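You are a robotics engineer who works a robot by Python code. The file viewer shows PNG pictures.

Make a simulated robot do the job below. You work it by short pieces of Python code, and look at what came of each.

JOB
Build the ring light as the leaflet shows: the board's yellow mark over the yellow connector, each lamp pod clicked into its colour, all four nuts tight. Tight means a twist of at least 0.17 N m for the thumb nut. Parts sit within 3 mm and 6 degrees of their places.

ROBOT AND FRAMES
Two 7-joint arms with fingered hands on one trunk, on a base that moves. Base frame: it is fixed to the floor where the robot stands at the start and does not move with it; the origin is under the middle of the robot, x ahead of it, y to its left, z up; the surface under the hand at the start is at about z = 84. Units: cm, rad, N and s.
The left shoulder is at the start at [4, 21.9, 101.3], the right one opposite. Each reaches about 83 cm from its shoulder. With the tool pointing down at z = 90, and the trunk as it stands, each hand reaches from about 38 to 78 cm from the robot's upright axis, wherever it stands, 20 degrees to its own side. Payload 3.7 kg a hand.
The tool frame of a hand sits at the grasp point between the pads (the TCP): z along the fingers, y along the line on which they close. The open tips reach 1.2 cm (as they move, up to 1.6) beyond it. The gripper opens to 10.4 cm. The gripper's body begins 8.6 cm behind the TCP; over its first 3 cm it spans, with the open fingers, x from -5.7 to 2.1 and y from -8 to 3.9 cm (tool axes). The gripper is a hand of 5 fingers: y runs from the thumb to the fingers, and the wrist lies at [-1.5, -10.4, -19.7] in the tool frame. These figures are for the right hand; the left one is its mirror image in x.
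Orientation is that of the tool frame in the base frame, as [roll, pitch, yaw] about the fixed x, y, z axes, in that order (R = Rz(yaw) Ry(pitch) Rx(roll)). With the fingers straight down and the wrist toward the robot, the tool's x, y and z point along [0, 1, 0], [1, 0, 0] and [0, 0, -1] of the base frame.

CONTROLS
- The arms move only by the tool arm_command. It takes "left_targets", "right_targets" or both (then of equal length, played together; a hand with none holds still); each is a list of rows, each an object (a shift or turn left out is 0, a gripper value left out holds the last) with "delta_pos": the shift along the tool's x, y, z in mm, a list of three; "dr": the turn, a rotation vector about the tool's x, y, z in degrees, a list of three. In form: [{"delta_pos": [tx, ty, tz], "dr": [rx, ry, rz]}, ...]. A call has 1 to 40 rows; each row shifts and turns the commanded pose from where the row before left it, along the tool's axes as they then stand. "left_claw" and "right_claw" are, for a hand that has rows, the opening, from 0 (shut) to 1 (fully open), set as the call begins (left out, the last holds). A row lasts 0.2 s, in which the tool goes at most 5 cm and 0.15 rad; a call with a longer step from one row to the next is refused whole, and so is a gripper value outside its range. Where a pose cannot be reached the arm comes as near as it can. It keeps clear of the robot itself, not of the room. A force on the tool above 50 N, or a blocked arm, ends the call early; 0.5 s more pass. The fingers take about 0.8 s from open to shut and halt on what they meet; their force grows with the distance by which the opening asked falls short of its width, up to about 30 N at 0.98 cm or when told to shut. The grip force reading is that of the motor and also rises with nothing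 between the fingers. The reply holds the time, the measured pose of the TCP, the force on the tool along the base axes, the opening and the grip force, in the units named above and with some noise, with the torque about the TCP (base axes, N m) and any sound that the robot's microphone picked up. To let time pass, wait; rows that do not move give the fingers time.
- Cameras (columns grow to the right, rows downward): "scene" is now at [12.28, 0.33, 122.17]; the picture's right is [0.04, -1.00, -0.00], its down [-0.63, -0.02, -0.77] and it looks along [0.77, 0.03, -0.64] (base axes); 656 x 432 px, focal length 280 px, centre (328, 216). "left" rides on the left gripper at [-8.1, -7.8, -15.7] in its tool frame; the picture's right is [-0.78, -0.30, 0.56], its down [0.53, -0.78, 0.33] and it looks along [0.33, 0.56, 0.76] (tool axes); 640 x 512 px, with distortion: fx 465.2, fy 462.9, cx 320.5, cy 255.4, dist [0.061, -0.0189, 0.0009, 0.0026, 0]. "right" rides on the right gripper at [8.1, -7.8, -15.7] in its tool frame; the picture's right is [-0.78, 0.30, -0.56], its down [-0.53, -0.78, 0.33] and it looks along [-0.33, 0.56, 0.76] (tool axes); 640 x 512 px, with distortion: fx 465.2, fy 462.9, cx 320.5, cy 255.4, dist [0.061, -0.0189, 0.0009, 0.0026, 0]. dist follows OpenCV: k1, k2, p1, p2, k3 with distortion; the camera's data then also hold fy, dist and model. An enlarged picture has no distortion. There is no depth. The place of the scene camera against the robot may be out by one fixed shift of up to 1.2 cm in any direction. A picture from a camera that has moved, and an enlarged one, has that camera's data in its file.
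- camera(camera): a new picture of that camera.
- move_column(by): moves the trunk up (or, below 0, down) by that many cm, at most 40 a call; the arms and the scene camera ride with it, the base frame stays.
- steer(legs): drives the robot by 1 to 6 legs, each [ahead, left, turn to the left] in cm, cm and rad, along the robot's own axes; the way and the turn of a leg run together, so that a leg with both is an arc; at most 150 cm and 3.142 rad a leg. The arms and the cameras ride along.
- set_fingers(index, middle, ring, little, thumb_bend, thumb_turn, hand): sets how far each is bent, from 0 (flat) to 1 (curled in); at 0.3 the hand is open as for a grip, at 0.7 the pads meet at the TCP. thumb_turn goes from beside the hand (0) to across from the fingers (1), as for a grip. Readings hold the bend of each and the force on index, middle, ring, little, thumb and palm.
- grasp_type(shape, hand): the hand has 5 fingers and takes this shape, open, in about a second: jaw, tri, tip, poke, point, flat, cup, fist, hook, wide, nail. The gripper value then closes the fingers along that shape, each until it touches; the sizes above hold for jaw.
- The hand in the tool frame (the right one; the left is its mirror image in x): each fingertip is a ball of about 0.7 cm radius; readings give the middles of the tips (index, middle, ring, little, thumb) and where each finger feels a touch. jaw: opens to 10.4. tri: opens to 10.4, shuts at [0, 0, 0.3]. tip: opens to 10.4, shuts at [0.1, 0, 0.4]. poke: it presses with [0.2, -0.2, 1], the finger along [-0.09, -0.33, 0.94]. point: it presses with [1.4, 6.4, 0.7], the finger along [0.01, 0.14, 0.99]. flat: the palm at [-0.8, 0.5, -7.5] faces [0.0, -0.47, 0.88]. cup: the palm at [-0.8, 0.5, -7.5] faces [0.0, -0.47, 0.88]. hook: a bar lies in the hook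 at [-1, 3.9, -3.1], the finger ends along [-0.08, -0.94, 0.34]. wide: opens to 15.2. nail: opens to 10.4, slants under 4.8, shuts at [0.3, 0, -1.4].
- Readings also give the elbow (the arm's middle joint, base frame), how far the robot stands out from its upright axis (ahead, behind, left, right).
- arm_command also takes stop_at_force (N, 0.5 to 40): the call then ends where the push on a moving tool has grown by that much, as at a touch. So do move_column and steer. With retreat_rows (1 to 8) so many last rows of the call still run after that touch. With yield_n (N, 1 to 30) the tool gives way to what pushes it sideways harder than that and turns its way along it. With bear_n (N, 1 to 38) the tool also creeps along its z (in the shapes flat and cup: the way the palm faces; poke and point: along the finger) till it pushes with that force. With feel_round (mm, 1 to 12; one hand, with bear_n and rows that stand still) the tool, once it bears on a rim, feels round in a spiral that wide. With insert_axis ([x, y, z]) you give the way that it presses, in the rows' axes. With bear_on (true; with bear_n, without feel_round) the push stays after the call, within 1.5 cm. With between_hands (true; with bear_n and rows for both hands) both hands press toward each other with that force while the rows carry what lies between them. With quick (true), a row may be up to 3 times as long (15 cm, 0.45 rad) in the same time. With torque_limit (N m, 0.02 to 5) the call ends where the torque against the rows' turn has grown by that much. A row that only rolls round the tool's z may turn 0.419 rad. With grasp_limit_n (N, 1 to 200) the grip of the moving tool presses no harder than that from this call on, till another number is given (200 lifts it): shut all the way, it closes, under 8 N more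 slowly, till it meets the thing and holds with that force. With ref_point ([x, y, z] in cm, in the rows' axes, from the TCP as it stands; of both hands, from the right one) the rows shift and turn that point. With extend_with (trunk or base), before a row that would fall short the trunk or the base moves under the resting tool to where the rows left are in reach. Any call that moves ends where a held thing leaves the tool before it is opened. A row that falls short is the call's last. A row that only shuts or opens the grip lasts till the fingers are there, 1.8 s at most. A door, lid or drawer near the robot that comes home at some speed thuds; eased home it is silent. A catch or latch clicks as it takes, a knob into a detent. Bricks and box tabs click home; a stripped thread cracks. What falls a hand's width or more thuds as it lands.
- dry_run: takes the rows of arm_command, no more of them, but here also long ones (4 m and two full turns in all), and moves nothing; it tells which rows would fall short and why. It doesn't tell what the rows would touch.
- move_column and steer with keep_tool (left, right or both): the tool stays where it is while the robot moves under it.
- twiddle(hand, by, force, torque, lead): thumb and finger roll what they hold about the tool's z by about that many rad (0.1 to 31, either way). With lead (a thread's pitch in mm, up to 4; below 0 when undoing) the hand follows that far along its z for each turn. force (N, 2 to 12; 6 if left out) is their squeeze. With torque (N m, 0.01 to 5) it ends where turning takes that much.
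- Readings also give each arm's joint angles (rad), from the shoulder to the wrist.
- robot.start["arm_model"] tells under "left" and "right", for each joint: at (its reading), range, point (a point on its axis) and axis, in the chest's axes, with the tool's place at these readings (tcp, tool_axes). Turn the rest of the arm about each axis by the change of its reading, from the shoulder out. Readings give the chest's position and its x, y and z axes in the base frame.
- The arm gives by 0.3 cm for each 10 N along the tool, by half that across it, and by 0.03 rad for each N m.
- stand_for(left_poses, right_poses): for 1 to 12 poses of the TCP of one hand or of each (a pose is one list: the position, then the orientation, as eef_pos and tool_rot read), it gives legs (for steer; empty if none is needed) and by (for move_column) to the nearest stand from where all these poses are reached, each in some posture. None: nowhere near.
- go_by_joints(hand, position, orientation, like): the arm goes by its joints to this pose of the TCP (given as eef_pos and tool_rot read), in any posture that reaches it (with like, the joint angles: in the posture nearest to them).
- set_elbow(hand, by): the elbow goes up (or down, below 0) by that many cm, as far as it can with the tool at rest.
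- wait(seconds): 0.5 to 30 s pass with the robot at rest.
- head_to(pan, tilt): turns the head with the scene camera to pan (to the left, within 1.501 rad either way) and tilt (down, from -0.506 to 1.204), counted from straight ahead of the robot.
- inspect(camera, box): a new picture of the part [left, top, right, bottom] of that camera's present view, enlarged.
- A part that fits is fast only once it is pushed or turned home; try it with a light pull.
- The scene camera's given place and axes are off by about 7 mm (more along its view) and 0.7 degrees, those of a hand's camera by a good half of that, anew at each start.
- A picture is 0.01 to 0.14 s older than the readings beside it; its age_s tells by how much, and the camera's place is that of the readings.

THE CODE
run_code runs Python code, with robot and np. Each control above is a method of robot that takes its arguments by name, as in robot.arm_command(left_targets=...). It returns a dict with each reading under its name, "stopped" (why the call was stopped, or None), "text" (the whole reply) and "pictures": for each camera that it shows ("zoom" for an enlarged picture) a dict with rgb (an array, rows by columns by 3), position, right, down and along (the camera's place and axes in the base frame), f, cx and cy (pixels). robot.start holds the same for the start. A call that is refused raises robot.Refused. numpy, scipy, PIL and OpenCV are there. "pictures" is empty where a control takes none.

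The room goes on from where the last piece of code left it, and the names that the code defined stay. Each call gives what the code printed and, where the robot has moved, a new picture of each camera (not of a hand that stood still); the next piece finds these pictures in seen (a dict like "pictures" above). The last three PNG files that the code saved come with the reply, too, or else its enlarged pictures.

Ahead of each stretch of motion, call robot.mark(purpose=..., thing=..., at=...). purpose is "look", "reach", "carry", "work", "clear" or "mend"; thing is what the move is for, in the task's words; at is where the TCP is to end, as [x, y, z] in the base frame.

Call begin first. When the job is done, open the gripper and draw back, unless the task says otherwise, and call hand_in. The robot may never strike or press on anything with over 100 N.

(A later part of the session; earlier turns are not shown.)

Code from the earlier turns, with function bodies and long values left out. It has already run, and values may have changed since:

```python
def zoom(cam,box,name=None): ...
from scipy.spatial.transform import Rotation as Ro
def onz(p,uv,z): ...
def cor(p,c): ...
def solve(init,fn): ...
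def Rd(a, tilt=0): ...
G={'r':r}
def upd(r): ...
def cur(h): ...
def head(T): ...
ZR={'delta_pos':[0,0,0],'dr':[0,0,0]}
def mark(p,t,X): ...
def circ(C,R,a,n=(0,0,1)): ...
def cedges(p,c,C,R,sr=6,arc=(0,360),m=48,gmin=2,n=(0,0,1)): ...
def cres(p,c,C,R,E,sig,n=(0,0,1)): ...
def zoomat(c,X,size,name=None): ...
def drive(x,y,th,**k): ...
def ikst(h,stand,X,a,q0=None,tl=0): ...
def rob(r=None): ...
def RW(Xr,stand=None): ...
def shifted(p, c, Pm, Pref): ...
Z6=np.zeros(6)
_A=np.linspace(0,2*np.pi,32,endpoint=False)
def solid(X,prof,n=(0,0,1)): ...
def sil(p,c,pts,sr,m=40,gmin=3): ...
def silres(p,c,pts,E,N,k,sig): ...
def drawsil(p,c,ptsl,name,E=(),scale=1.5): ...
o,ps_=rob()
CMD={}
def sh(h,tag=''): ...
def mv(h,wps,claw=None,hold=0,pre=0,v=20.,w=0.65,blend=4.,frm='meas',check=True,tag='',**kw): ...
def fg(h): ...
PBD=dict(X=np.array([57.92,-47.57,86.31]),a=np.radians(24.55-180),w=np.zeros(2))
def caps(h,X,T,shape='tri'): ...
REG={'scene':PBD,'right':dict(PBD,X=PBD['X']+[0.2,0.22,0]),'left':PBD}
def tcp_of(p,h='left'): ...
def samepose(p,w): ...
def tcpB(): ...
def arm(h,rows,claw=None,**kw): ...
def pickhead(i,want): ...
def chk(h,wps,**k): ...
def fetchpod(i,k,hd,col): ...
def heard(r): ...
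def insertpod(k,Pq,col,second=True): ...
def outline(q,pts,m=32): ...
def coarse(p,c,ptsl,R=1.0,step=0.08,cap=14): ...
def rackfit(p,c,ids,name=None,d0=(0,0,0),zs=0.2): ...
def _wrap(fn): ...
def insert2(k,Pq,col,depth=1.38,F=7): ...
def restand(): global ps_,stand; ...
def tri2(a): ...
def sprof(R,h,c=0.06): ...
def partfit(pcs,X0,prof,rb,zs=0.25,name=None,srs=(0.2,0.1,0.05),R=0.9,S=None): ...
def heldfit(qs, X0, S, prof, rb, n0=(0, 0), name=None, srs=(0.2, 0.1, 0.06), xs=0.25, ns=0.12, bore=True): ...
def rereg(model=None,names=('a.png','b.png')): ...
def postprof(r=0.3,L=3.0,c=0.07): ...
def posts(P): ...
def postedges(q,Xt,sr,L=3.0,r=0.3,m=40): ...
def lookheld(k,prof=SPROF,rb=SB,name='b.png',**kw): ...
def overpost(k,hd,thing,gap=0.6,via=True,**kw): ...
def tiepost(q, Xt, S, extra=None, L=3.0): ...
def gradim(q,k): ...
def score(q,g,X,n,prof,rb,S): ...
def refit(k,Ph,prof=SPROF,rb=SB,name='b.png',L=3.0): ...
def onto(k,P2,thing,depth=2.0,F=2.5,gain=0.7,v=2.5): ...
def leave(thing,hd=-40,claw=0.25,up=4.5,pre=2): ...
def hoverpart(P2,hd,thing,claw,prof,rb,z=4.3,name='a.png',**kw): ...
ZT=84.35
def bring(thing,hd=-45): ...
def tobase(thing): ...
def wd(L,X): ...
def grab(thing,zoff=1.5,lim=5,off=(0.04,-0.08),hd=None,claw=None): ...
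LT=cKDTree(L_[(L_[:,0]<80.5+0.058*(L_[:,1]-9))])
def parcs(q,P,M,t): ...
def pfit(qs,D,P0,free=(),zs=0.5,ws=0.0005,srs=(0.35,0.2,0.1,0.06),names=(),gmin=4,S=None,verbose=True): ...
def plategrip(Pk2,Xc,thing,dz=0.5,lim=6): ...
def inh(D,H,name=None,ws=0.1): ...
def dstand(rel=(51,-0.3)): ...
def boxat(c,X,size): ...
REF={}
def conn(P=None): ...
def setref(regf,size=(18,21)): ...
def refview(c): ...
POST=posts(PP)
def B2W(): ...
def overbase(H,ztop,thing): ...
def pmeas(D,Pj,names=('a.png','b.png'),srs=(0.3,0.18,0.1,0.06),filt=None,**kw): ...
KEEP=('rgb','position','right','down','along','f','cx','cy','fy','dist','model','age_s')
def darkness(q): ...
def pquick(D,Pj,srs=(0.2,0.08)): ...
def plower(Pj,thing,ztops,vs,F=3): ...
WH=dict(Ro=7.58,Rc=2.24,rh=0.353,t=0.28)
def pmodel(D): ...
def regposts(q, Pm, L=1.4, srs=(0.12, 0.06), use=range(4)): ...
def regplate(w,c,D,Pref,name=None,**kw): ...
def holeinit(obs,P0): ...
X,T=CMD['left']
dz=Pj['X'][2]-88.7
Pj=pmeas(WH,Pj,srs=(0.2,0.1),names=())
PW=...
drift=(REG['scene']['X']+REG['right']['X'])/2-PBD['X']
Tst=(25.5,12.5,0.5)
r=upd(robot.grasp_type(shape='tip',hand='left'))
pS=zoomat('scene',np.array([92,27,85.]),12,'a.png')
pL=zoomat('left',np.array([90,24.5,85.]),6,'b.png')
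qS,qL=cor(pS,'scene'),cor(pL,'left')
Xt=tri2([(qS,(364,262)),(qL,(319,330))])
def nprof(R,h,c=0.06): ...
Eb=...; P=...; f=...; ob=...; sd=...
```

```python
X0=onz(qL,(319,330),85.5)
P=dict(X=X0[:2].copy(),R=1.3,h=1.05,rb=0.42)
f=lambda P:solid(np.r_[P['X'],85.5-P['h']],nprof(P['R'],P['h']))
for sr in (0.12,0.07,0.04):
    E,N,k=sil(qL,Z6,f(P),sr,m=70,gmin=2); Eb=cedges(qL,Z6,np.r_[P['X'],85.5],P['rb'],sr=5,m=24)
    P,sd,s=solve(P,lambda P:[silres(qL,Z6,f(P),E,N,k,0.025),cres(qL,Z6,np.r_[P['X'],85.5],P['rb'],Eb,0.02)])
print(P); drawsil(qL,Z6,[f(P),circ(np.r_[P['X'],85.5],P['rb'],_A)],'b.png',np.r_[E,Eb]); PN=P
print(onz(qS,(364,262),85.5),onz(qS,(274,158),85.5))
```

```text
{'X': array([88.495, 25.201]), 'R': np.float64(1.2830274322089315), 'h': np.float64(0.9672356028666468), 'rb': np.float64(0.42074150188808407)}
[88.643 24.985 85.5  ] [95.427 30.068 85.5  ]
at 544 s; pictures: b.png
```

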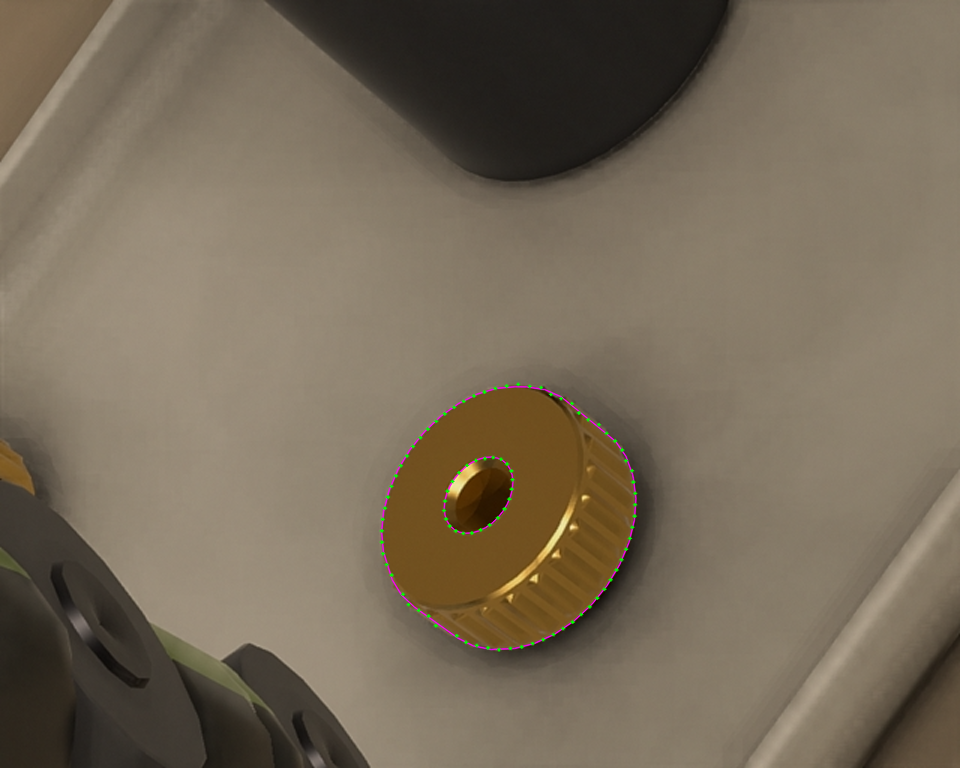

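```python
NR,NH,NB,NF=1.283,0.967,0.42,0.28; NPROF=nprof(NR,NH)
_caps=caps
def caps(h,X,T,shape=None): return _caps(h,X,T,'tri' if G['r'][h+'_shape']=='tri' else 'tip')
def hovernut(P2,hd,claw=0.36,z=4.4,name='a.png',via=(-2,0,5),**kw):
    T1=Rd(hd); X1=np.r_[P2[:2],ZT+z]; mark('reach','thumb nut',X1)
    wp=[(X1+via,T1,20,3),(X1,T1,10)]; print(chk('left',wp))
    mv('left',wp,claw=claw,frm='cmd',tag='hover',**kw); fg('left')
    p=zoomat('left',np.r_[P2[:2],ZT+0.6],7); Xc,Tc=tcp_of(p); G['p']=p; z0=84.3+NF+Xc[2]-CMD['left'][0][2]
    Xs=partfit([(p,'left')],np.r_[P2[:2],z0],NPROF,NB,name=name,zs=0.15,S=caps('left',Xc,Tc),R=1.1); G['rel']=Xs-Xc; G['Tc']=Tc; G['Xc']=Xc
    print('rel',np.round(Xs-Xc,2),'head bottom in cmd z',round(CMD['left'][0][2]+Xs[2]-Xc[2],2)); return Xs
Xs=hovernut(np.array([88.5,25.15]),8)
```

```text
[33.2 10.7 14.   3.8]
hover t 546.9 [88.63 25.11 88.59] hd 8.0 tilt [0. 0.] F [0.0, -0.1, 0.5] gap 3.65 ff [0.0, 0.0, 0.0] m-c [ 0.09 -0.03 -0.11]  
   tips [[-0.02, 2.61, 0.45], [0.88, -0.37, -4.69], [-0.01, -2.61, 0.25]] touch None
part [88.27 25.04 84.58] sd [0.02 0.02 0.05] inl 57/61
rel [-0.13 -0.   -4.08] head bottom in cmd z 84.62
at 547 s; pictures: scene, left, a.png
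```

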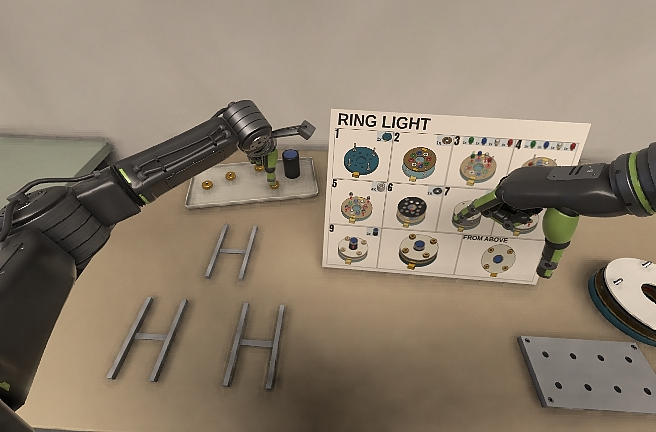

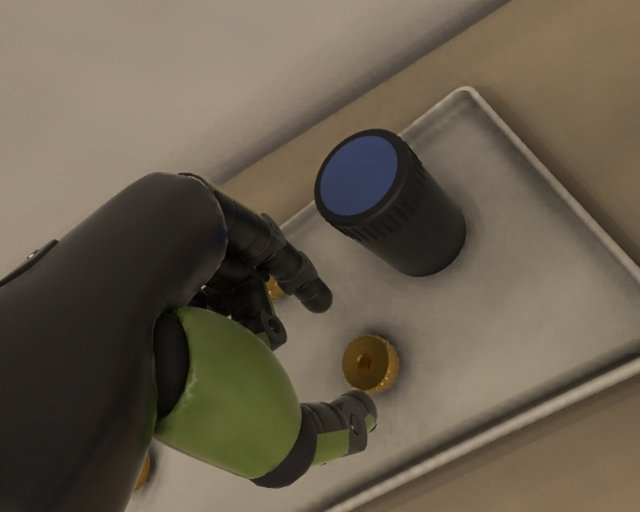

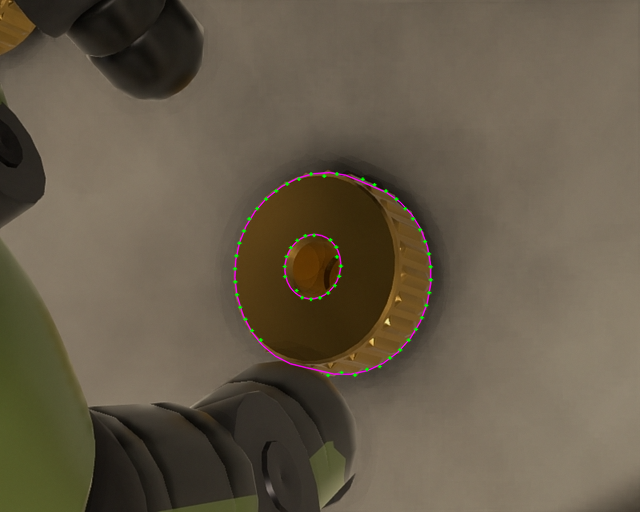

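```python
def grabnut(zoff=1.05,lim=5,off=(0.0,-0.03),claw=None):
    X,T=CMD['left']; dl=G['rel']-G['Tc']@np.r_[off,zoff]; assert np.linalg.norm(dl[:2])<1.5 and -3.8<dl[2]<0.3,dl
    mark('reach','thumb nut',X+dl)
    r=mv('left',[(X+dl+[0,0,1.5],T,8,0.4),(X+dl,T,4)],frm='cmd',claw=claw,tag='down')
    if max(r['left_finger forces'])>0.8:
        fg('left'); X,T=CMD['left']; r=mv('left',[(X+[0,0,0.04+0.04*r['left_wrist_force'][2]],T,2)],frm='cmd',check=False,tag='ease')
    r=arm('left',[ZR]*2,claw=0.0,grasp_limit_n=lim); sh('left','grip'); fg('left')
    ff=r['left_finger forces']; return min(ff[0],ff[4])>1.5 and r['left_finger_gap']>1.6
def nutinhand(name='a.png'):
    p=zoom('left',[260,280,410,420]); Xc,Tc=tcp_of(p)
    Ph=heldfit([cor(p,'left')],Xc+Tc@G['foot'],caps('left',Xc,Tc),NPROF,NB,name=name,srs=(0.25,0.12,0.06),xs=0.15)
    print('  in hand',np.round(Tc.T@(Ph['X']-Xc),2),np.round(np.degrees((Tc.T@Ph['nv'])[:2]),1),Ph['inl']); return Ph
ok=grabnut(); G['foot']=np.array([0,0,1.05]); G['nt']=np.array([0,0,-1.]); Ph=nutinhand('b.png')
if ok:
    bring('thumb nut',-50); Ph=nutinhand(); zoomat('scene',cur('left')[0],6,'c.png')
```

```text
down t 548.8 [88.39 25.19 85.55] hd 8.0 tilt [ 0.2 -0.1] F [0.5, 0.2, 1.2] gap 3.66 ff [0.4, 0.1, 0.1] m-c [-0.03  0.03 -0.08]  
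grip t 549.7 [88.44 25.18 85.77] hd 8.1 tilt [ 0.3 -0.1] F [1.8, -0.3, 1.7] gap 1.5 ff [3.2, 0.1, 1.5] m-c [0.02 0.02 0.14]  
   tips [[0.04, 1.83, 0.51], [0.88, -0.37, -4.69], [0.04, -1.86, 0.28]] touch [[-0.21, 1.58, 0.89], None, [-0.14, -1.2, 0.4]]
  in hand [-0.09  0.04  1.13] [1.2 0.2] 72/73
at 550 s; pictures: scene, left, b.png
```

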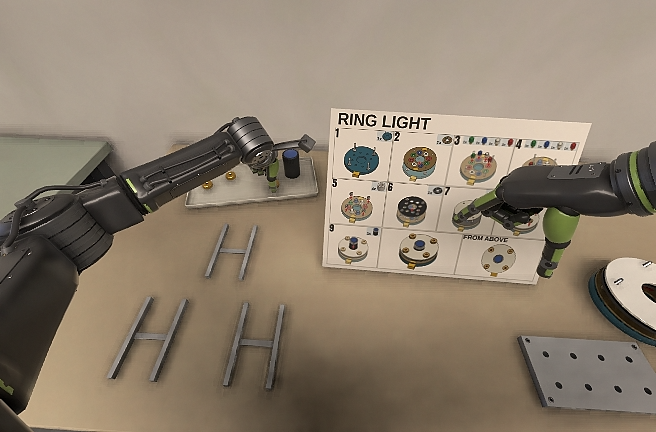

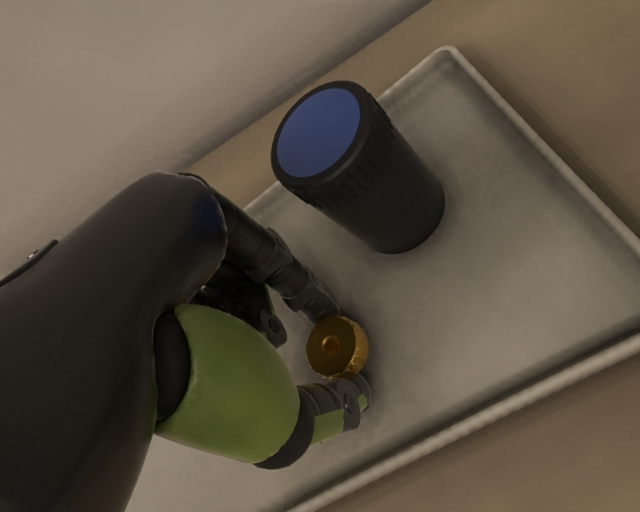

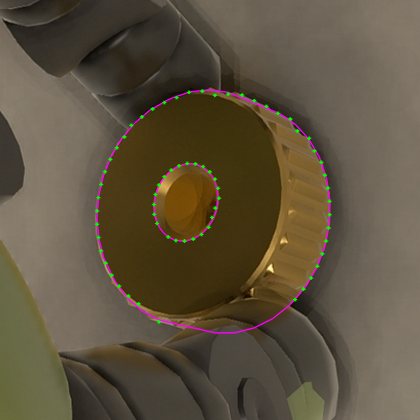

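```python
X,T=CMD['left']; mark('carry','thumb nut',X+[0,0,2])
r=mv('left',[(X+[0,0,2],T,3)],frm='cmd',check=False,claw=0.0,pre=1,tag='lift'); fg('left'); G['foot']=np.array([-0.09,0.04,1.13]); Ph=nutinhand()
```

```text
lift t 551.0 [88.33 25.04 87.59] hd 8.1 tilt [ 0.2 -0.1] F [0.2, -0.1, -0.8] gap 1.63 ff [4.0, 0.1, 4.2] m-c [-0.07 -0.08 -0.03]  
   tips [[-0.07, 1.6, 0.41], [0.94, -0.25, -5.39], [0.01, -1.98, 0.41]] touch [[-0.11, 1.17, 0.37], None, [-0.22, -1.24, 0.37]]
  in hand [-0.14  0.    1.16] [ 0.3 -1.8] 65/68
at 551 s; pictures: scene, left, a.png
```

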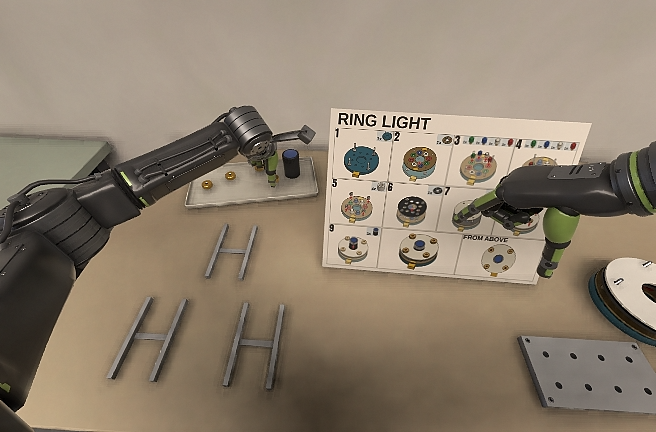

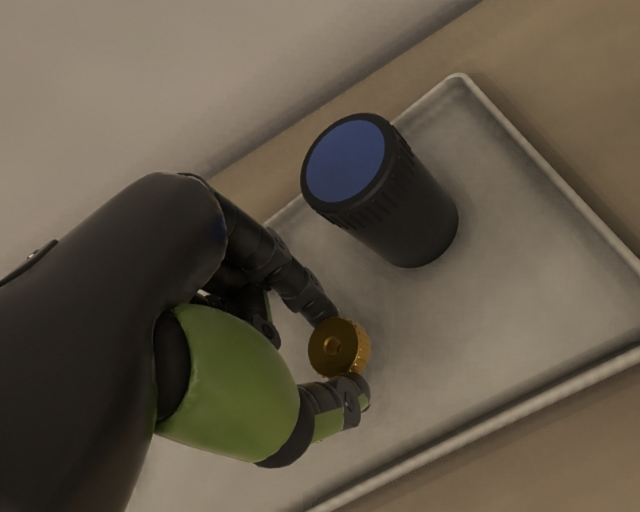

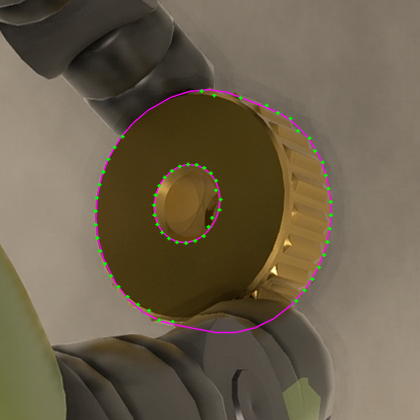

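```python
CARRY=[39,17,92.5]
def bringlow(thing,hd=-50):
    X,T=CMD['left']; Xc_=RW(CARRY); mark('carry',thing,Xc_)
    wp=[(np.r_[X[:2],max(X[2]+0.5,88)],T,6,0.5),(np.r_[X[:2]+[-4,1],92],T,15,3),(Xc_,Rd(ps_+hd),20)]; print(chk('left',wp))
    mv('left',wp,frm='cmd',tag='carry'); fg('left')
bringlow('thumb nut'); G['foot']=np.array([-0.14,0.0,1.16]); Ph=nutinhand()
```

```text
[32.5 10.7 14.3  4.5]
carry t 554.6 [63.78 28.54 92.54] hd -49.5 tilt [-0.2 -0.2] F [0.1, 0.1, -1.6] gap 1.61 ff [3.5, 0.0, 3.4] m-c [-0.06  0.08  0.03]  
   tips [[-0.05, 1.64, 0.5], [0.94, -0.25, -5.39], [-0.07, -1.78, 0.26]] touch [[-0.1, 1.21, 0.41], None, [-0.17, -1.18, 0.4]]
  in hand [-0.17  0.03  1.18] [-0.9  1.5] 67/71
at 555 s; pictures: scene, left, a.png
```

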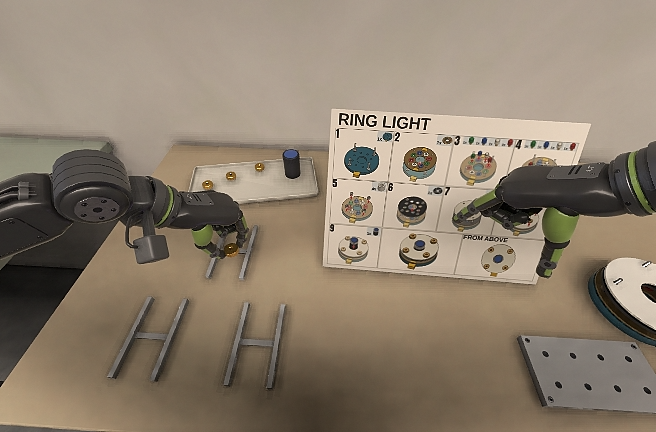

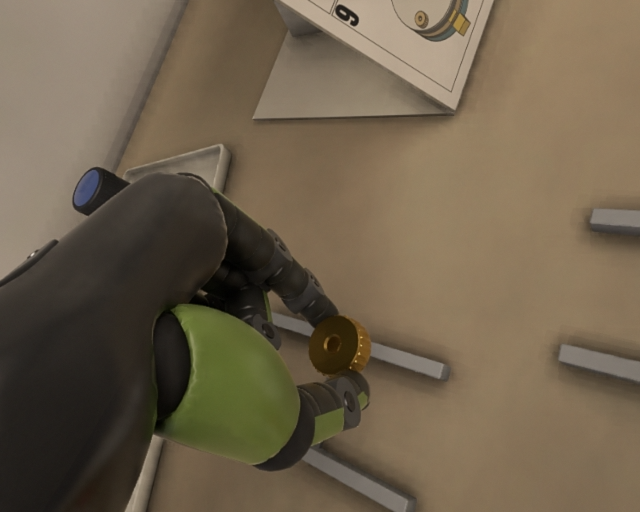

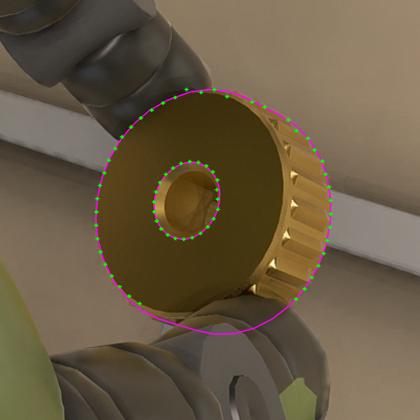

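```python
def leg(p0,p1):
    d=np.radians(p1[2]-p0[2]); t0=np.radians(p0[2]); c,s=np.cos(t0),np.sin(t0); v=np.array([[c,s],[-s,c]])@[p1[0]-p0[0],p1[1]-p0[1]]
    if abs(d)>1e-3: v=np.linalg.solve(np.array([[np.sin(d),-(1-np.cos(d))],[1-np.cos(d),np.sin(d)]])/d,v)
    return [float(v[0]),float(v[1]),float(d)]
def arcs(p0,lg,n=20):
    x,y,t=p0[0],p0[1],np.radians(p0[2]); out=[]
    for i in range(n):
        tm=t+lg[2]/n/2; x+=(np.cos(tm)*lg[0]-np.sin(tm)*lg[1])/n; y+=(np.sin(tm)*lg[0]+np.cos(tm)*lg[1])/n; t+=lg[2]/n; out.append((x,y,np.degrees(t)))
    return out
def drvclear(goals,shift=(-1.5,1.7,0)):
    o,t=rob(); p=(o[0],o[1],t); Rz=Ro.from_euler('z',-t,degrees=True).as_matrix(); pts=[]
    for h in ('left','right'):
        X,T=cur(h); s=1 if h=='right' else -1
        pts.append((X+np.array([[s*a,b,c] for a,b,c in [(0,0,1),(0,3.5 if h=='left' else 6,-2),(-4.5,3,-3),(-4.5,3,-9),(1,3,-8),(0,-5,-3)]])@T.T-o)@Rz.T)
    m=[99,99]
    for g in goals:
        for st in arcs(p,leg(p,g)):
            for i in (0,1): m[i]=min(m[i],LT.query(np.array([RW(a,st) for a in pts[i]])-shift)[0].min()-1.5)
        p=g
    return np.round(m,1)
def drive2(goals):
    o,t=rob(); p=(o[0],o[1],t); legs=[]
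    for g in goals: legs.append(leg(p,g)); p=g
    t0=G['r']['time']; r=upd(robot.steer(legs=legs)); print('drive',r['robot x, y, heading'],'dt %.1f'%(r['time']-t0),r['stopped']); restand(); return r
Dst=dstand((51,0.3)); print(Dst, drvclear([Dst]), drvclear([(16,2,-6),Dst]))
```

```text
(np.float64(10.457216141798092), np.float64(-29.030790673095673), np.float64(-20.399949157104835)) [-0.5  8.9] [4.2 8.8]
at 555 s; pictures: none, as the robot has not moved
```

```python
mark('carry','thumb nut',RW(CARRY,Dst)); drive2([(16,2,-6),Dst]); fg('left'); Ph=nutinhand('c.png')
setref(lambda w,c:regplate(w,c,WH,PW,{'scene':'a.png','right':'b.png'}[c],L=1.0))
```

```text
drive [10.78, -28.31, -0.364] dt 3.6 None
   tips [[-0.05, 1.64, 0.5], [0.94, -0.25, -5.39], [-0.04, -1.89, 0.26]] touch [[-0.05, 1.23, 0.56], None, [-0.17, -1.26, 0.35]]
  in hand [-0.15  0.04  1.22] [-0.9 -0.1] 71/74
X [ 58.04 -46.18  88.83] a -64.17 w [0. 0.] inl 136/162 {}
  posts [-0.02  0.  ] -0.04 inl 114/114
X [ 58.04 -46.08  88.83] a -64.39 w [ 0.  -0.1] inl 114/167 {}
  posts [-0.01  0.  ] 0.09 inl 91/100
at 560 s; pictures: scene, right, left, c.png, a.png, b.png
```

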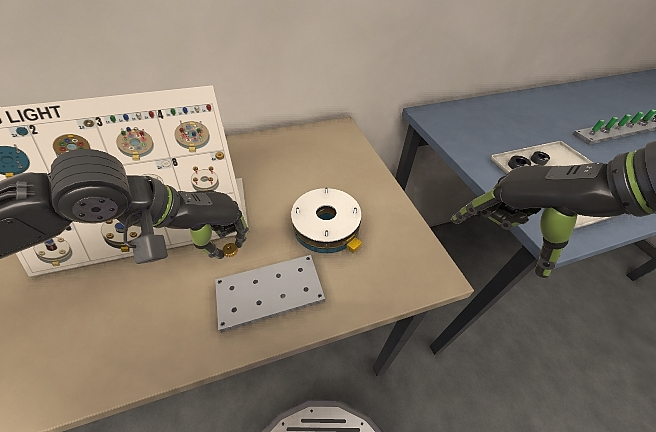

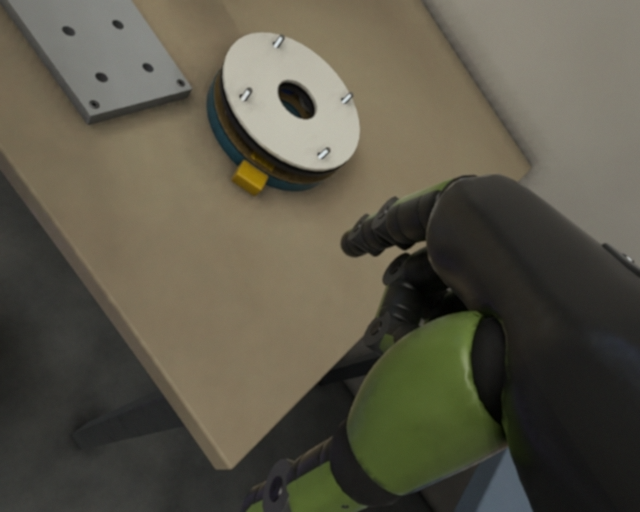

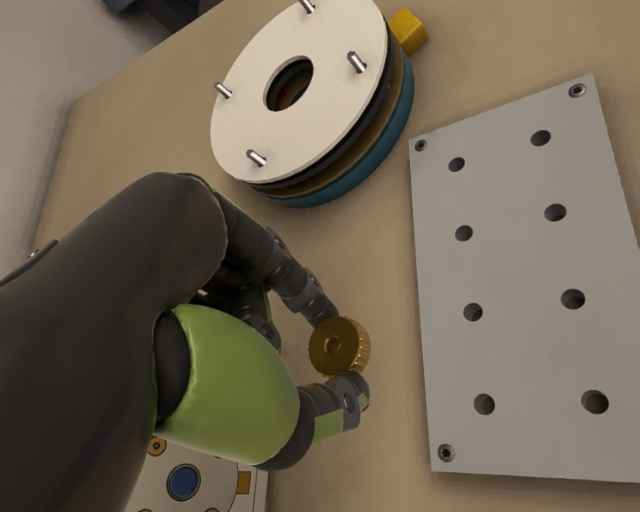

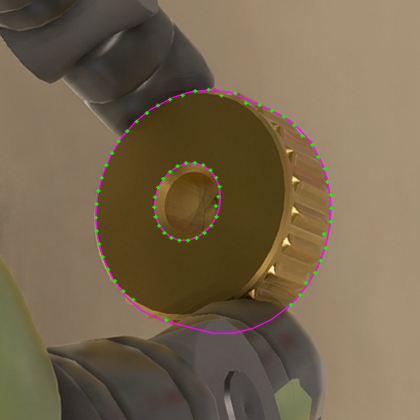

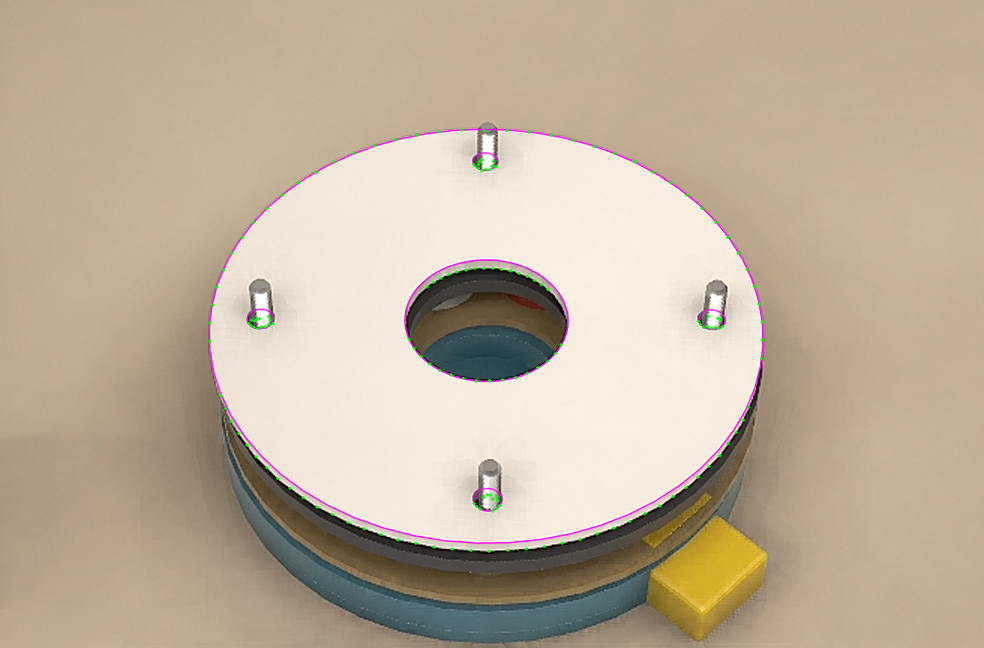

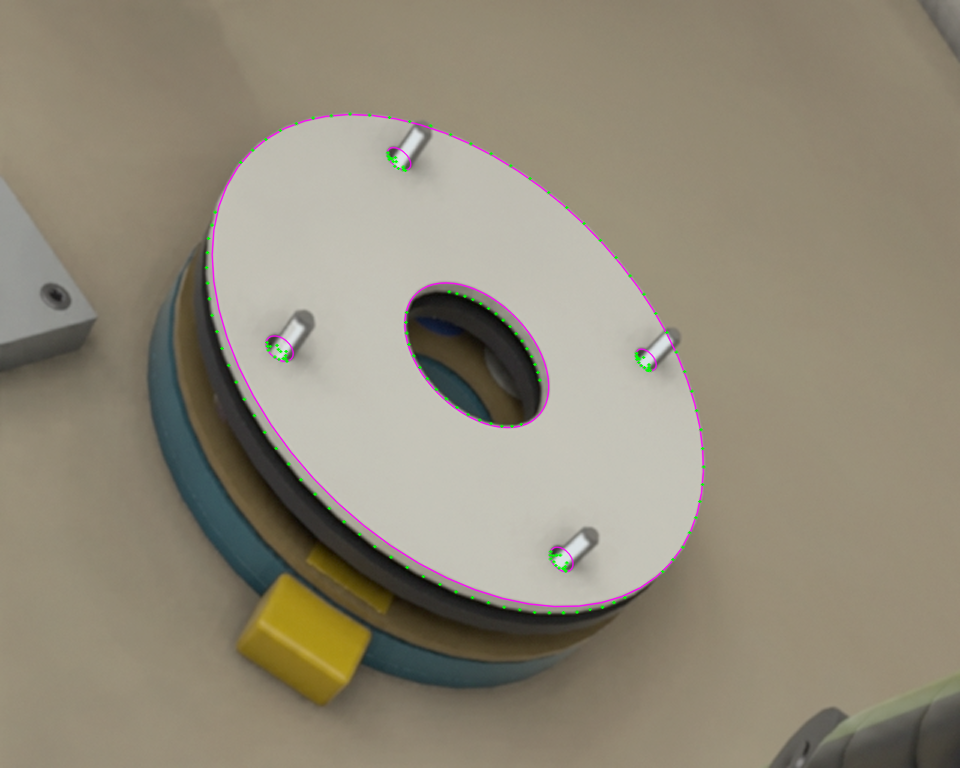

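```python
def refzoom(c,X,size):
    q=refview(c); R_=REF[c]['q']; d=np.array([q['cx']-R_['cx'],q['cy']-R_['cy']]); C,Rz,da=B2W()
    t=zoomat(c,C+Rz@(np.array(X)-PBD['X']),size); t={k:v for k,v in t.items() if k in KEEP}; samepose(t,q); t['cx']=t['cx']+d[0]*t['f']/q['f']; t['cy']=t['cy']+d[1]*t['f']/q['f']; return t
WL=dict(Ro=7.58,Rc=2.24,t=0.32,mo=70)
def leftview(extra=None):
    w=zoom('left',[200,90,640,512]); t=samepose(zoom('left',[260,280,420,430]),w); Xc,Tc=tcp_of(w); G['tcpL']=(Xc,Tc); C,Rz,da=B2W(); q=cor(w,'left')
    S=caps('left',Xc,Tc); S=np.r_[S,[np.r_[Xc+Tc@[0,0,0.7],1.5]]]
    P=pfit([q],WL,dict(X=C+Rz@(PW['X']-PBD['X'])+(Xc-CMD['left'][0])*0.5,a=PW['a']+da),zs=0.15,srs=(0.5,0.25,0.1,0.06),S=S,verbose=False,names=(extra,))
    Pm=dict(X=P['X']+Rz@(PBD['X']-PW['X']),a=PBD['a']+da); REG['left']=Pm
    return shifted(t,'left',Pm,PBD)
def looknut(k,name='b.png',extra=None,tie=True):
    ql=leftview(extra); XB,TB=tcpB(); X0=XB+TB@G['foot']; qs=[ql]+[refzoom(c,X0,6) for c in ('right','scene')]; print(); G['qs']=qs
    S=caps('left',XB,TB); n0=(TB@G['nt'])[:2]
    Ph=heldfit(qs[:1],X0,S,NPROF,NB,n0=n0,srs=(0.2,0.08),xs=0.12)
    d=Ph['X']-qs[0]['position']; d/=np.linalg.norm(d); gs=[gradim(q,q['f']/np.linalg.norm(Ph['X']-q['position'])) for q in qs]
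    ts=np.arange(-0.6,0.61,0.04); sc=np.array([[score(q,g,Ph['X']+t*d,Ph['nv'],NPROF,NB,S) for q,g in zip(qs[1:],gs[1:])] for t in ts]); t=ts[sc.sum(1).argmax()]
    P2=heldfit(qs,Ph['X']+t*d,S,NPROF,NB,n0=Ph['n'],name=name,srs=(0.16,0.08,0.05))
    G['foot']=TB.T@(P2['X']-XB); G['nt']=TB.T@P2['nv']
    print('  nut',P2['inl'],'t',round(t,2),'foot',np.round(G['foot'],2),'tilt',np.round(np.degrees(P2['n']),1),'off',np.round(P2['X']-POST[k],2),'regL',np.round(REG['left']['X']-REG['scene']['X'],2)); return P2
def nutover(k,hd,gap=0.95):
    X,T=CMD['left']; T2=Rd(hd); C,Rz,da=B2W(); X2=C+Rz@(POST[k]-PBD['X'])+[0,0,gap]-T2@G['foot']
    mark('carry','thumb nut',X2)
    wp=[(X+(X2-X)*0.3+[0,0,3],T,20,3),(X2+[0,0,2.5],T2,20,2.2),(X2,T2,8)]; chk('left',wp)
    mv('left',wp,frm='cmd',tag='over'); fg('left')
G['foot']=np.array([-0.15,0.04,1.2]); G['nt']=np.array([0,0,-1.])
nutover(1,-62); P2=looknut(1,extra='a.png'); print([l for l in G['r']['text'].split('\n') if 'allow' in l])
```

```text
over t 563.8 [ 64.01 -48.01  92.3 ] hd -62.0 tilt [-0.2  0.2] F [0.2, 0.8, -0.6] gap 1.68 ff [3.6, 0.0, 3.6] m-c [-0.04  0.09  0.02]  
   tips [[0.0, 1.62, 0.45], [0.78, -0.21, -5.41], [-0.04, -1.89, 0.26]] touch [[-0.17, 1.07, 0.42], None, [-0.19, -1.36, 0.33]]
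  ref right cc 0.999 shift cm [-0.037 -0.067]  ref scene cc 0.999 shift cm [-0.082  0.044]
  nut 181/199 t -0.48 foot [-0.33 -0.18  0.84] tilt [-0. -2.] off [-0.44  0.25  1.4 ] regL [-0.06 -0.06  0.04]
["left joints allow a turn about the tool's z of: [1.222, -2.269]"]
at 565 s; pictures: scene, left, a.png, b.png
```

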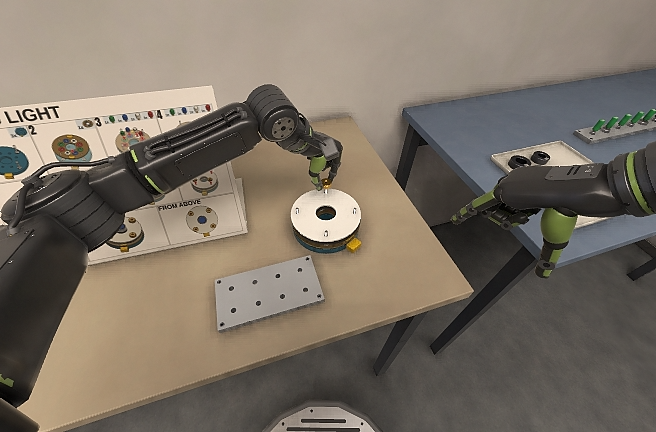

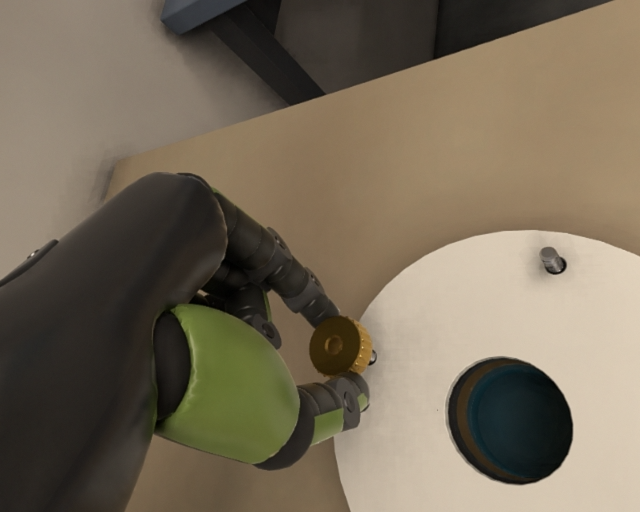

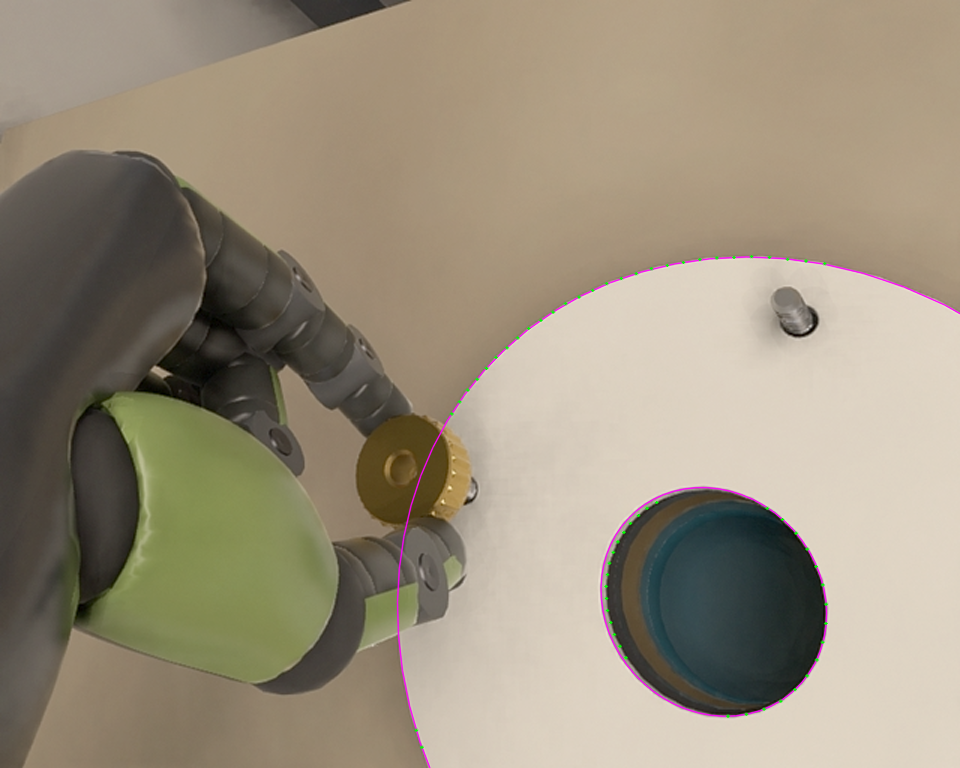

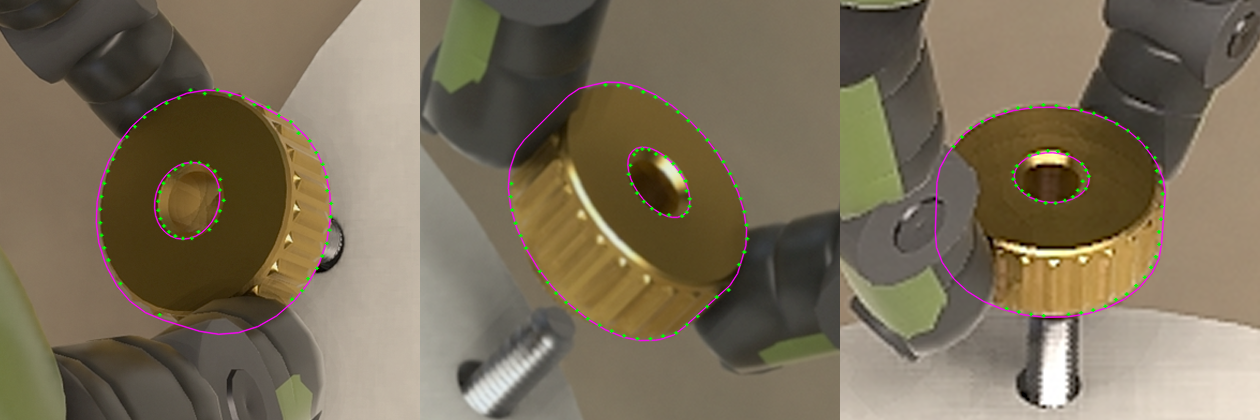

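```python
NR,NH,NB,NF=1.258,0.948,0.412,0.45; NPROF=nprof(NR,NH)
def nutdown(k,P2,z1=0.75,z2=-0.4,F=2.0,gain=0.7):
    X,T=CMD['left']; XB,TB=tcpB(); C,Rz,da=B2W(); Rn=Ro.from_rotvec(np.cross(P2['nv'],[0,0,1])*gain).as_matrix()
    Xn=X+Rz@(POST[k]+Rn@(XB-P2['X'])-XB); Tn=Rz@Rn@Rz.T@T
    mark('carry','thumb nut',Xn+[0,0,0.1])
    r=mv('left',[(Xn+[0,0,z1],Tn,2.0,0.05),(Xn+[0,0,z2],Tn,0.9)],frm='cmd',check=False,stop_at_force=F,w=0.2,tag='onto'); fg('left'); return r
r=nutdown(1,P2); P2=looknut(1)
```

```text
onto t 568.5 [ 64.49 -48.35  90.36] hd -62.0 tilt [-0.1 -1.1] F [0.2, 1.3, -0.6] gap 1.82 ff [3.0, 0.0, 4.2] m-c [0. 0. 0.] stopped in row 10 (left hand): the force on the tool changed by as muc 
   tips [[0.0, 1.62, 0.45], [0.78, -0.21, -5.41], [-0.04, -1.88, 0.29]] touch [[-0.21, 1.12, 0.32], None, [-0.23, -1.26, 0.27]]
  ref right cc 0.999 shift cm [-0.043 -0.071]  ref scene cc 0.999 shift cm [-0.074  0.04 ]
  nut 192/197 t -0.04 foot [-0.43 -0.2   0.84] tilt [-0.5 -0.3] off [-0.02  0.01 -0.39] regL [-0.11 -0.03 -0.04]
at 569 s; pictures: scene, left, b.png
```

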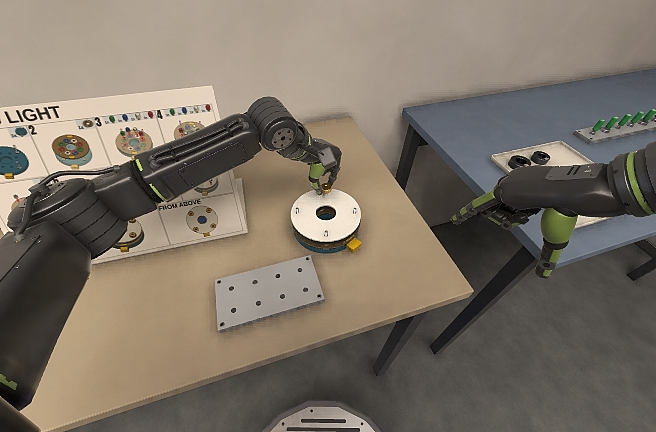

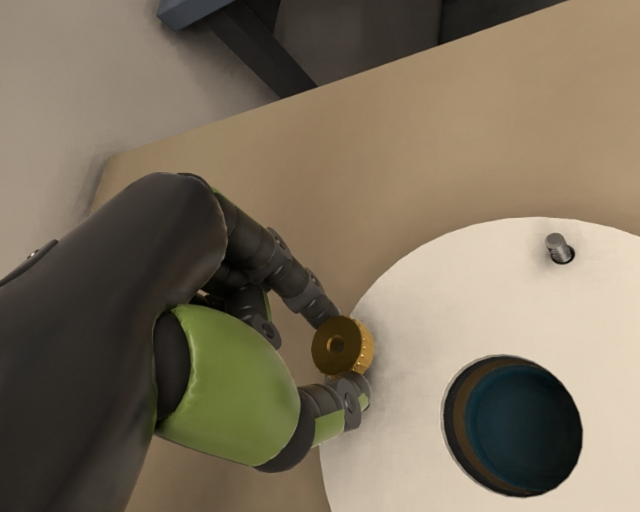

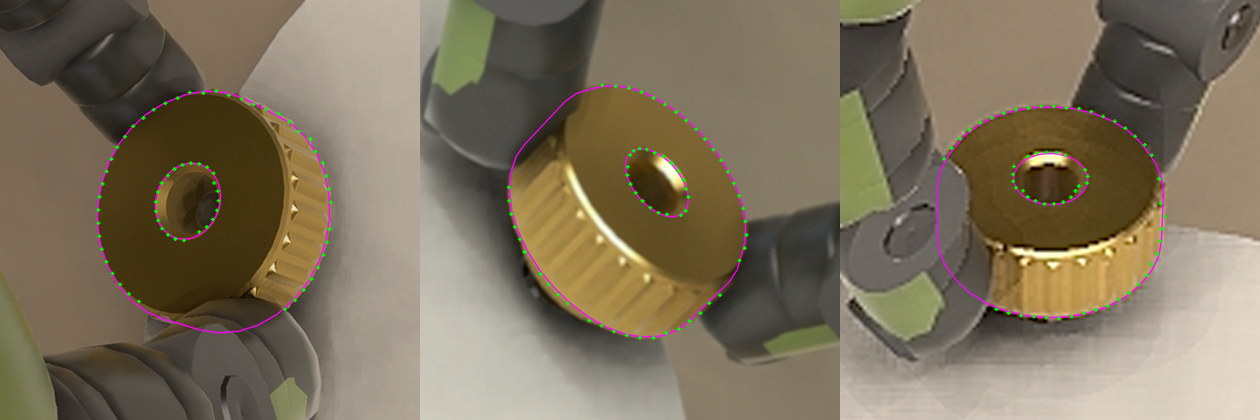

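```python
def centrenut(zt=1.0,claw=0.29):
    X,T=CMD['left']; dl=T@(G['foot']-[0,-0.05,zt]); Tn=Rd(head(T)); mark('work','thumb nut',X+dl)
    r=mv('left',[(X+dl,Tn,2.5)],frm='cmd',check=False,claw=claw,pre=1,w=0.3,tag='centre'); fg('left'); G['foot']=np.array([0,-0.05,zt]); G['nt']=np.array([0,0,-1.]); return r
centrenut(); P2=looknut(1,'a.png')
mark('work','thumb nut',cur('left')[0]-[0,0,0.1])
t0=G['r']['time']; r=upd(robot.twiddle(hand='left',by=6.28,force=5,torque=0.1,lead=1.0)); print(r['text'])
CMD['left']=cur('left'); P2=looknut(1)
```

```text
centre t 571.4 [ 64.03 -48.34  90.48] hd -61.9 tilt [ 0.1 -0.3] F [0.6, 0.2, 0.3] gap 2.94 ff [0.1, 0.1, 0.0] m-c [-0.01  0.05 -0.03]  
   tips [[-0.07, 2.35, 0.46], [0.96, -0.38, -4.61], [-0.05, -2.38, 0.32]] touch None
  ref right cc 0.998 shift cm [-0.041 -0.061]  ref scene cc 0.999 shift cm [-0.081  0.045]
  nut 209/222 t 0.04 foot [-0.05 -0.11  0.89] tilt [-0.5  0.1] off [-0.03  0.01 -0.38] regL [ 0.1   0.07 -0.08]
time: 598.2
left_eef_pos: [64.01, -48.37, 90.43]
left_tool_rot: [3.136, 0.001, 0.49]
left_wrist_force: [-0.3, -0.4, -0.2]
left_mean force: [-0.38, -1.04, 0.07]
left_ft_torque: [0.0, -0.02, -0.05]
left_finger_gap: 2.28
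left_grip_force: 0.1
left_shape: tip
left_bend: [0.58, 0.94, 0.96, 0.97, 0.59, 1.0]
left_finger forces: [0.0, 0.0, 0.0, 0.0, 0.0, 0.1]
left_fingertips: [[-0.14, 2.03, 0.5], [0.85, -0.35, -5.08], [2.54, -0.64, -5.61], [3.6, -0.71, -6.3], [-0.01, -2.33, 0.23]]
left_joint angles: [1.292, 0.379, -1.281, 1.449, 1.091, -1.093, 0.326]
left_elbow: [52.43, -9.9, 106.65]
right_eef_pos: [32.96, -61.45, 103.74]
right_tool_rot: [3.131, -0.012, 1.996]
right_wrist_force: [-0.4, -0.3, -1.1]
right_mean force: [-0.05, 0.02, 0.18]
right_ft_torque: [0.0, -0.01, 0.02]
right_finger_gap: 9.19
right_grip_force: 0.0
right_shape: tip
right_bend: [0.31, 0.93, 0.95, 0.96, 0.34, 0.97]
right_finger forces: [0.0, 0.0, 0.1, 0.0, 0.0, 0.0]
right_fingertips: [[-0.08, 5.74, 0.22], [-0.77, -0.37, -4.7], [-2.45, -0.78, -5.57], [-3.62, -0.95, -6.21], [0.01, -5.92, 0.2]]
right_joint angles: [1.552, 1.489, -1.15, 2.396, 1.775, -1.19, 0.173]
right_elbow: [-0.49, -80.91, 115.05]
trunk travel left (down, up): [-38.1, 9.1]
robot x, y, heading: [10.78, -28.32, -0.364]
stands out: [63.1, 35.6, 39.1, 60.3]
chest position: [10.4, -28.39, 114.25]
chest axes: [[0.9355, -0.3534, -0.0017], [0.3534, 0.9355, 0.0013], [0.0011, -0.0018, 1.0]]
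head pan, tilt: [0.0, 0.848]
fingers rolled: 6.248
strokes: 12
  ref right cc 0.993 shift cm [-0.038 -0.057]  ref scene cc 0.999 shift cm [-0.083  0.039]
  nut 207/212 t 0.08 foot [-0.   -0.13  0.97] tilt [-0.5 -0.5] off [-0.03  0.02 -0.52] regL [ 0.1   0.08 -0.07]
at 599 s; pictures: scene, left, a.png, b.png
```

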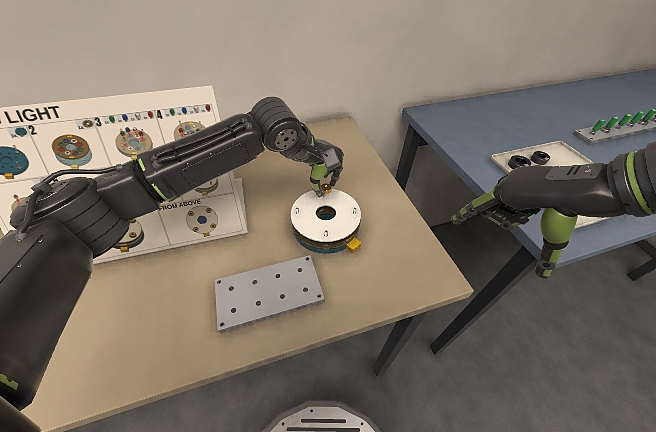

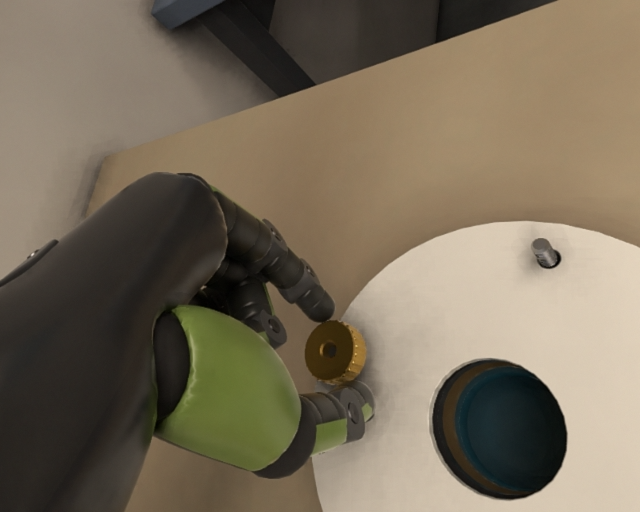

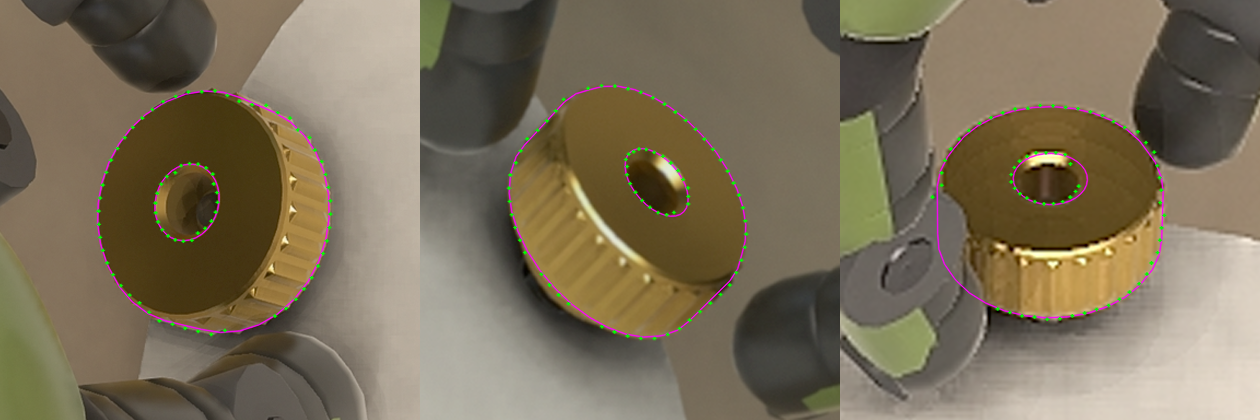

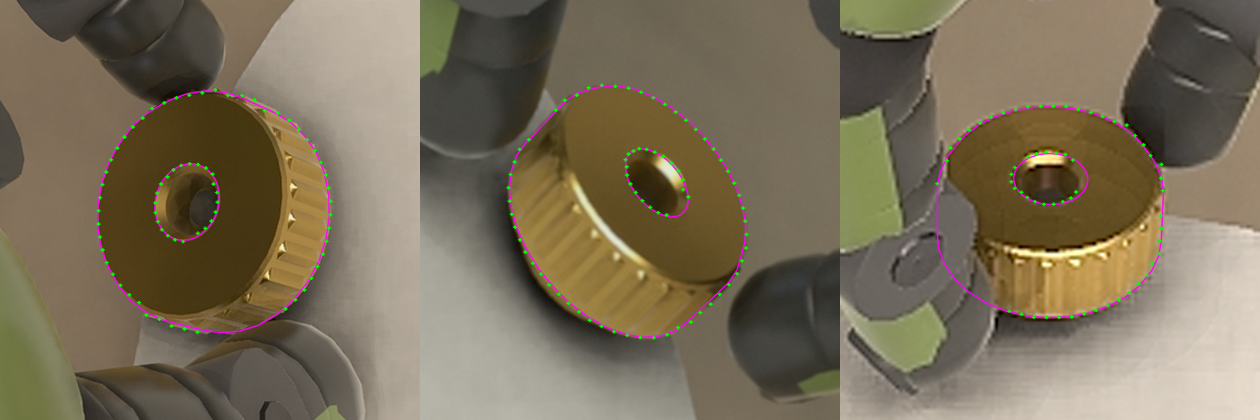

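```python
def tw(by,torque,force=6,lead=1.35):
    mark('work','thumb nut',cur('left')[0]-[0,0,by/6.28*lead/10])
    t0=G['r']['time']; r=upd(robot.twiddle(hand='left',by=by,force=force,torque=torque,lead=lead)); CMD['left']=cur('left'); sh('left','twiddle dt %.0f'%(r['time']-t0)); print('  ',r['stopped'],r['left_ft_torque']); fg('left'); return r
r=tw(15.5,0.22); P2=looknut(1)
```

```text
twiddle dt 58 t 656.1 [ 64.04 -48.4   90.33] hd -61.9 tilt [ 0.1 -0.3] F [0.0, 0.3, 0.5] gap 2.81 ff [0.0, 0.0, 0.0] m-c [0. 0. 0.]  ['fingers rolled: 15.481', 'strokes: 28']
   None [-0.01, -0.02, -0.02]
   tips [[0.07, 2.09, 0.35], [0.8, -0.41, -4.94], [0.16, -2.22, 0.34]] touch None
  ref right cc 0.994 shift cm [ 0.084 -0.095]  ref scene cc 0.998 shift cm [-0.127 -0.087]
  nut 203/210 t 0.12 foot [ 0.14 -0.01  1.05] tilt [-0.4  0.2] off [-0.06 -0.01 -0.8 ] regL [ 0.2   0.07 -0.06]
at 657 s; pictures: scene, b.png
```

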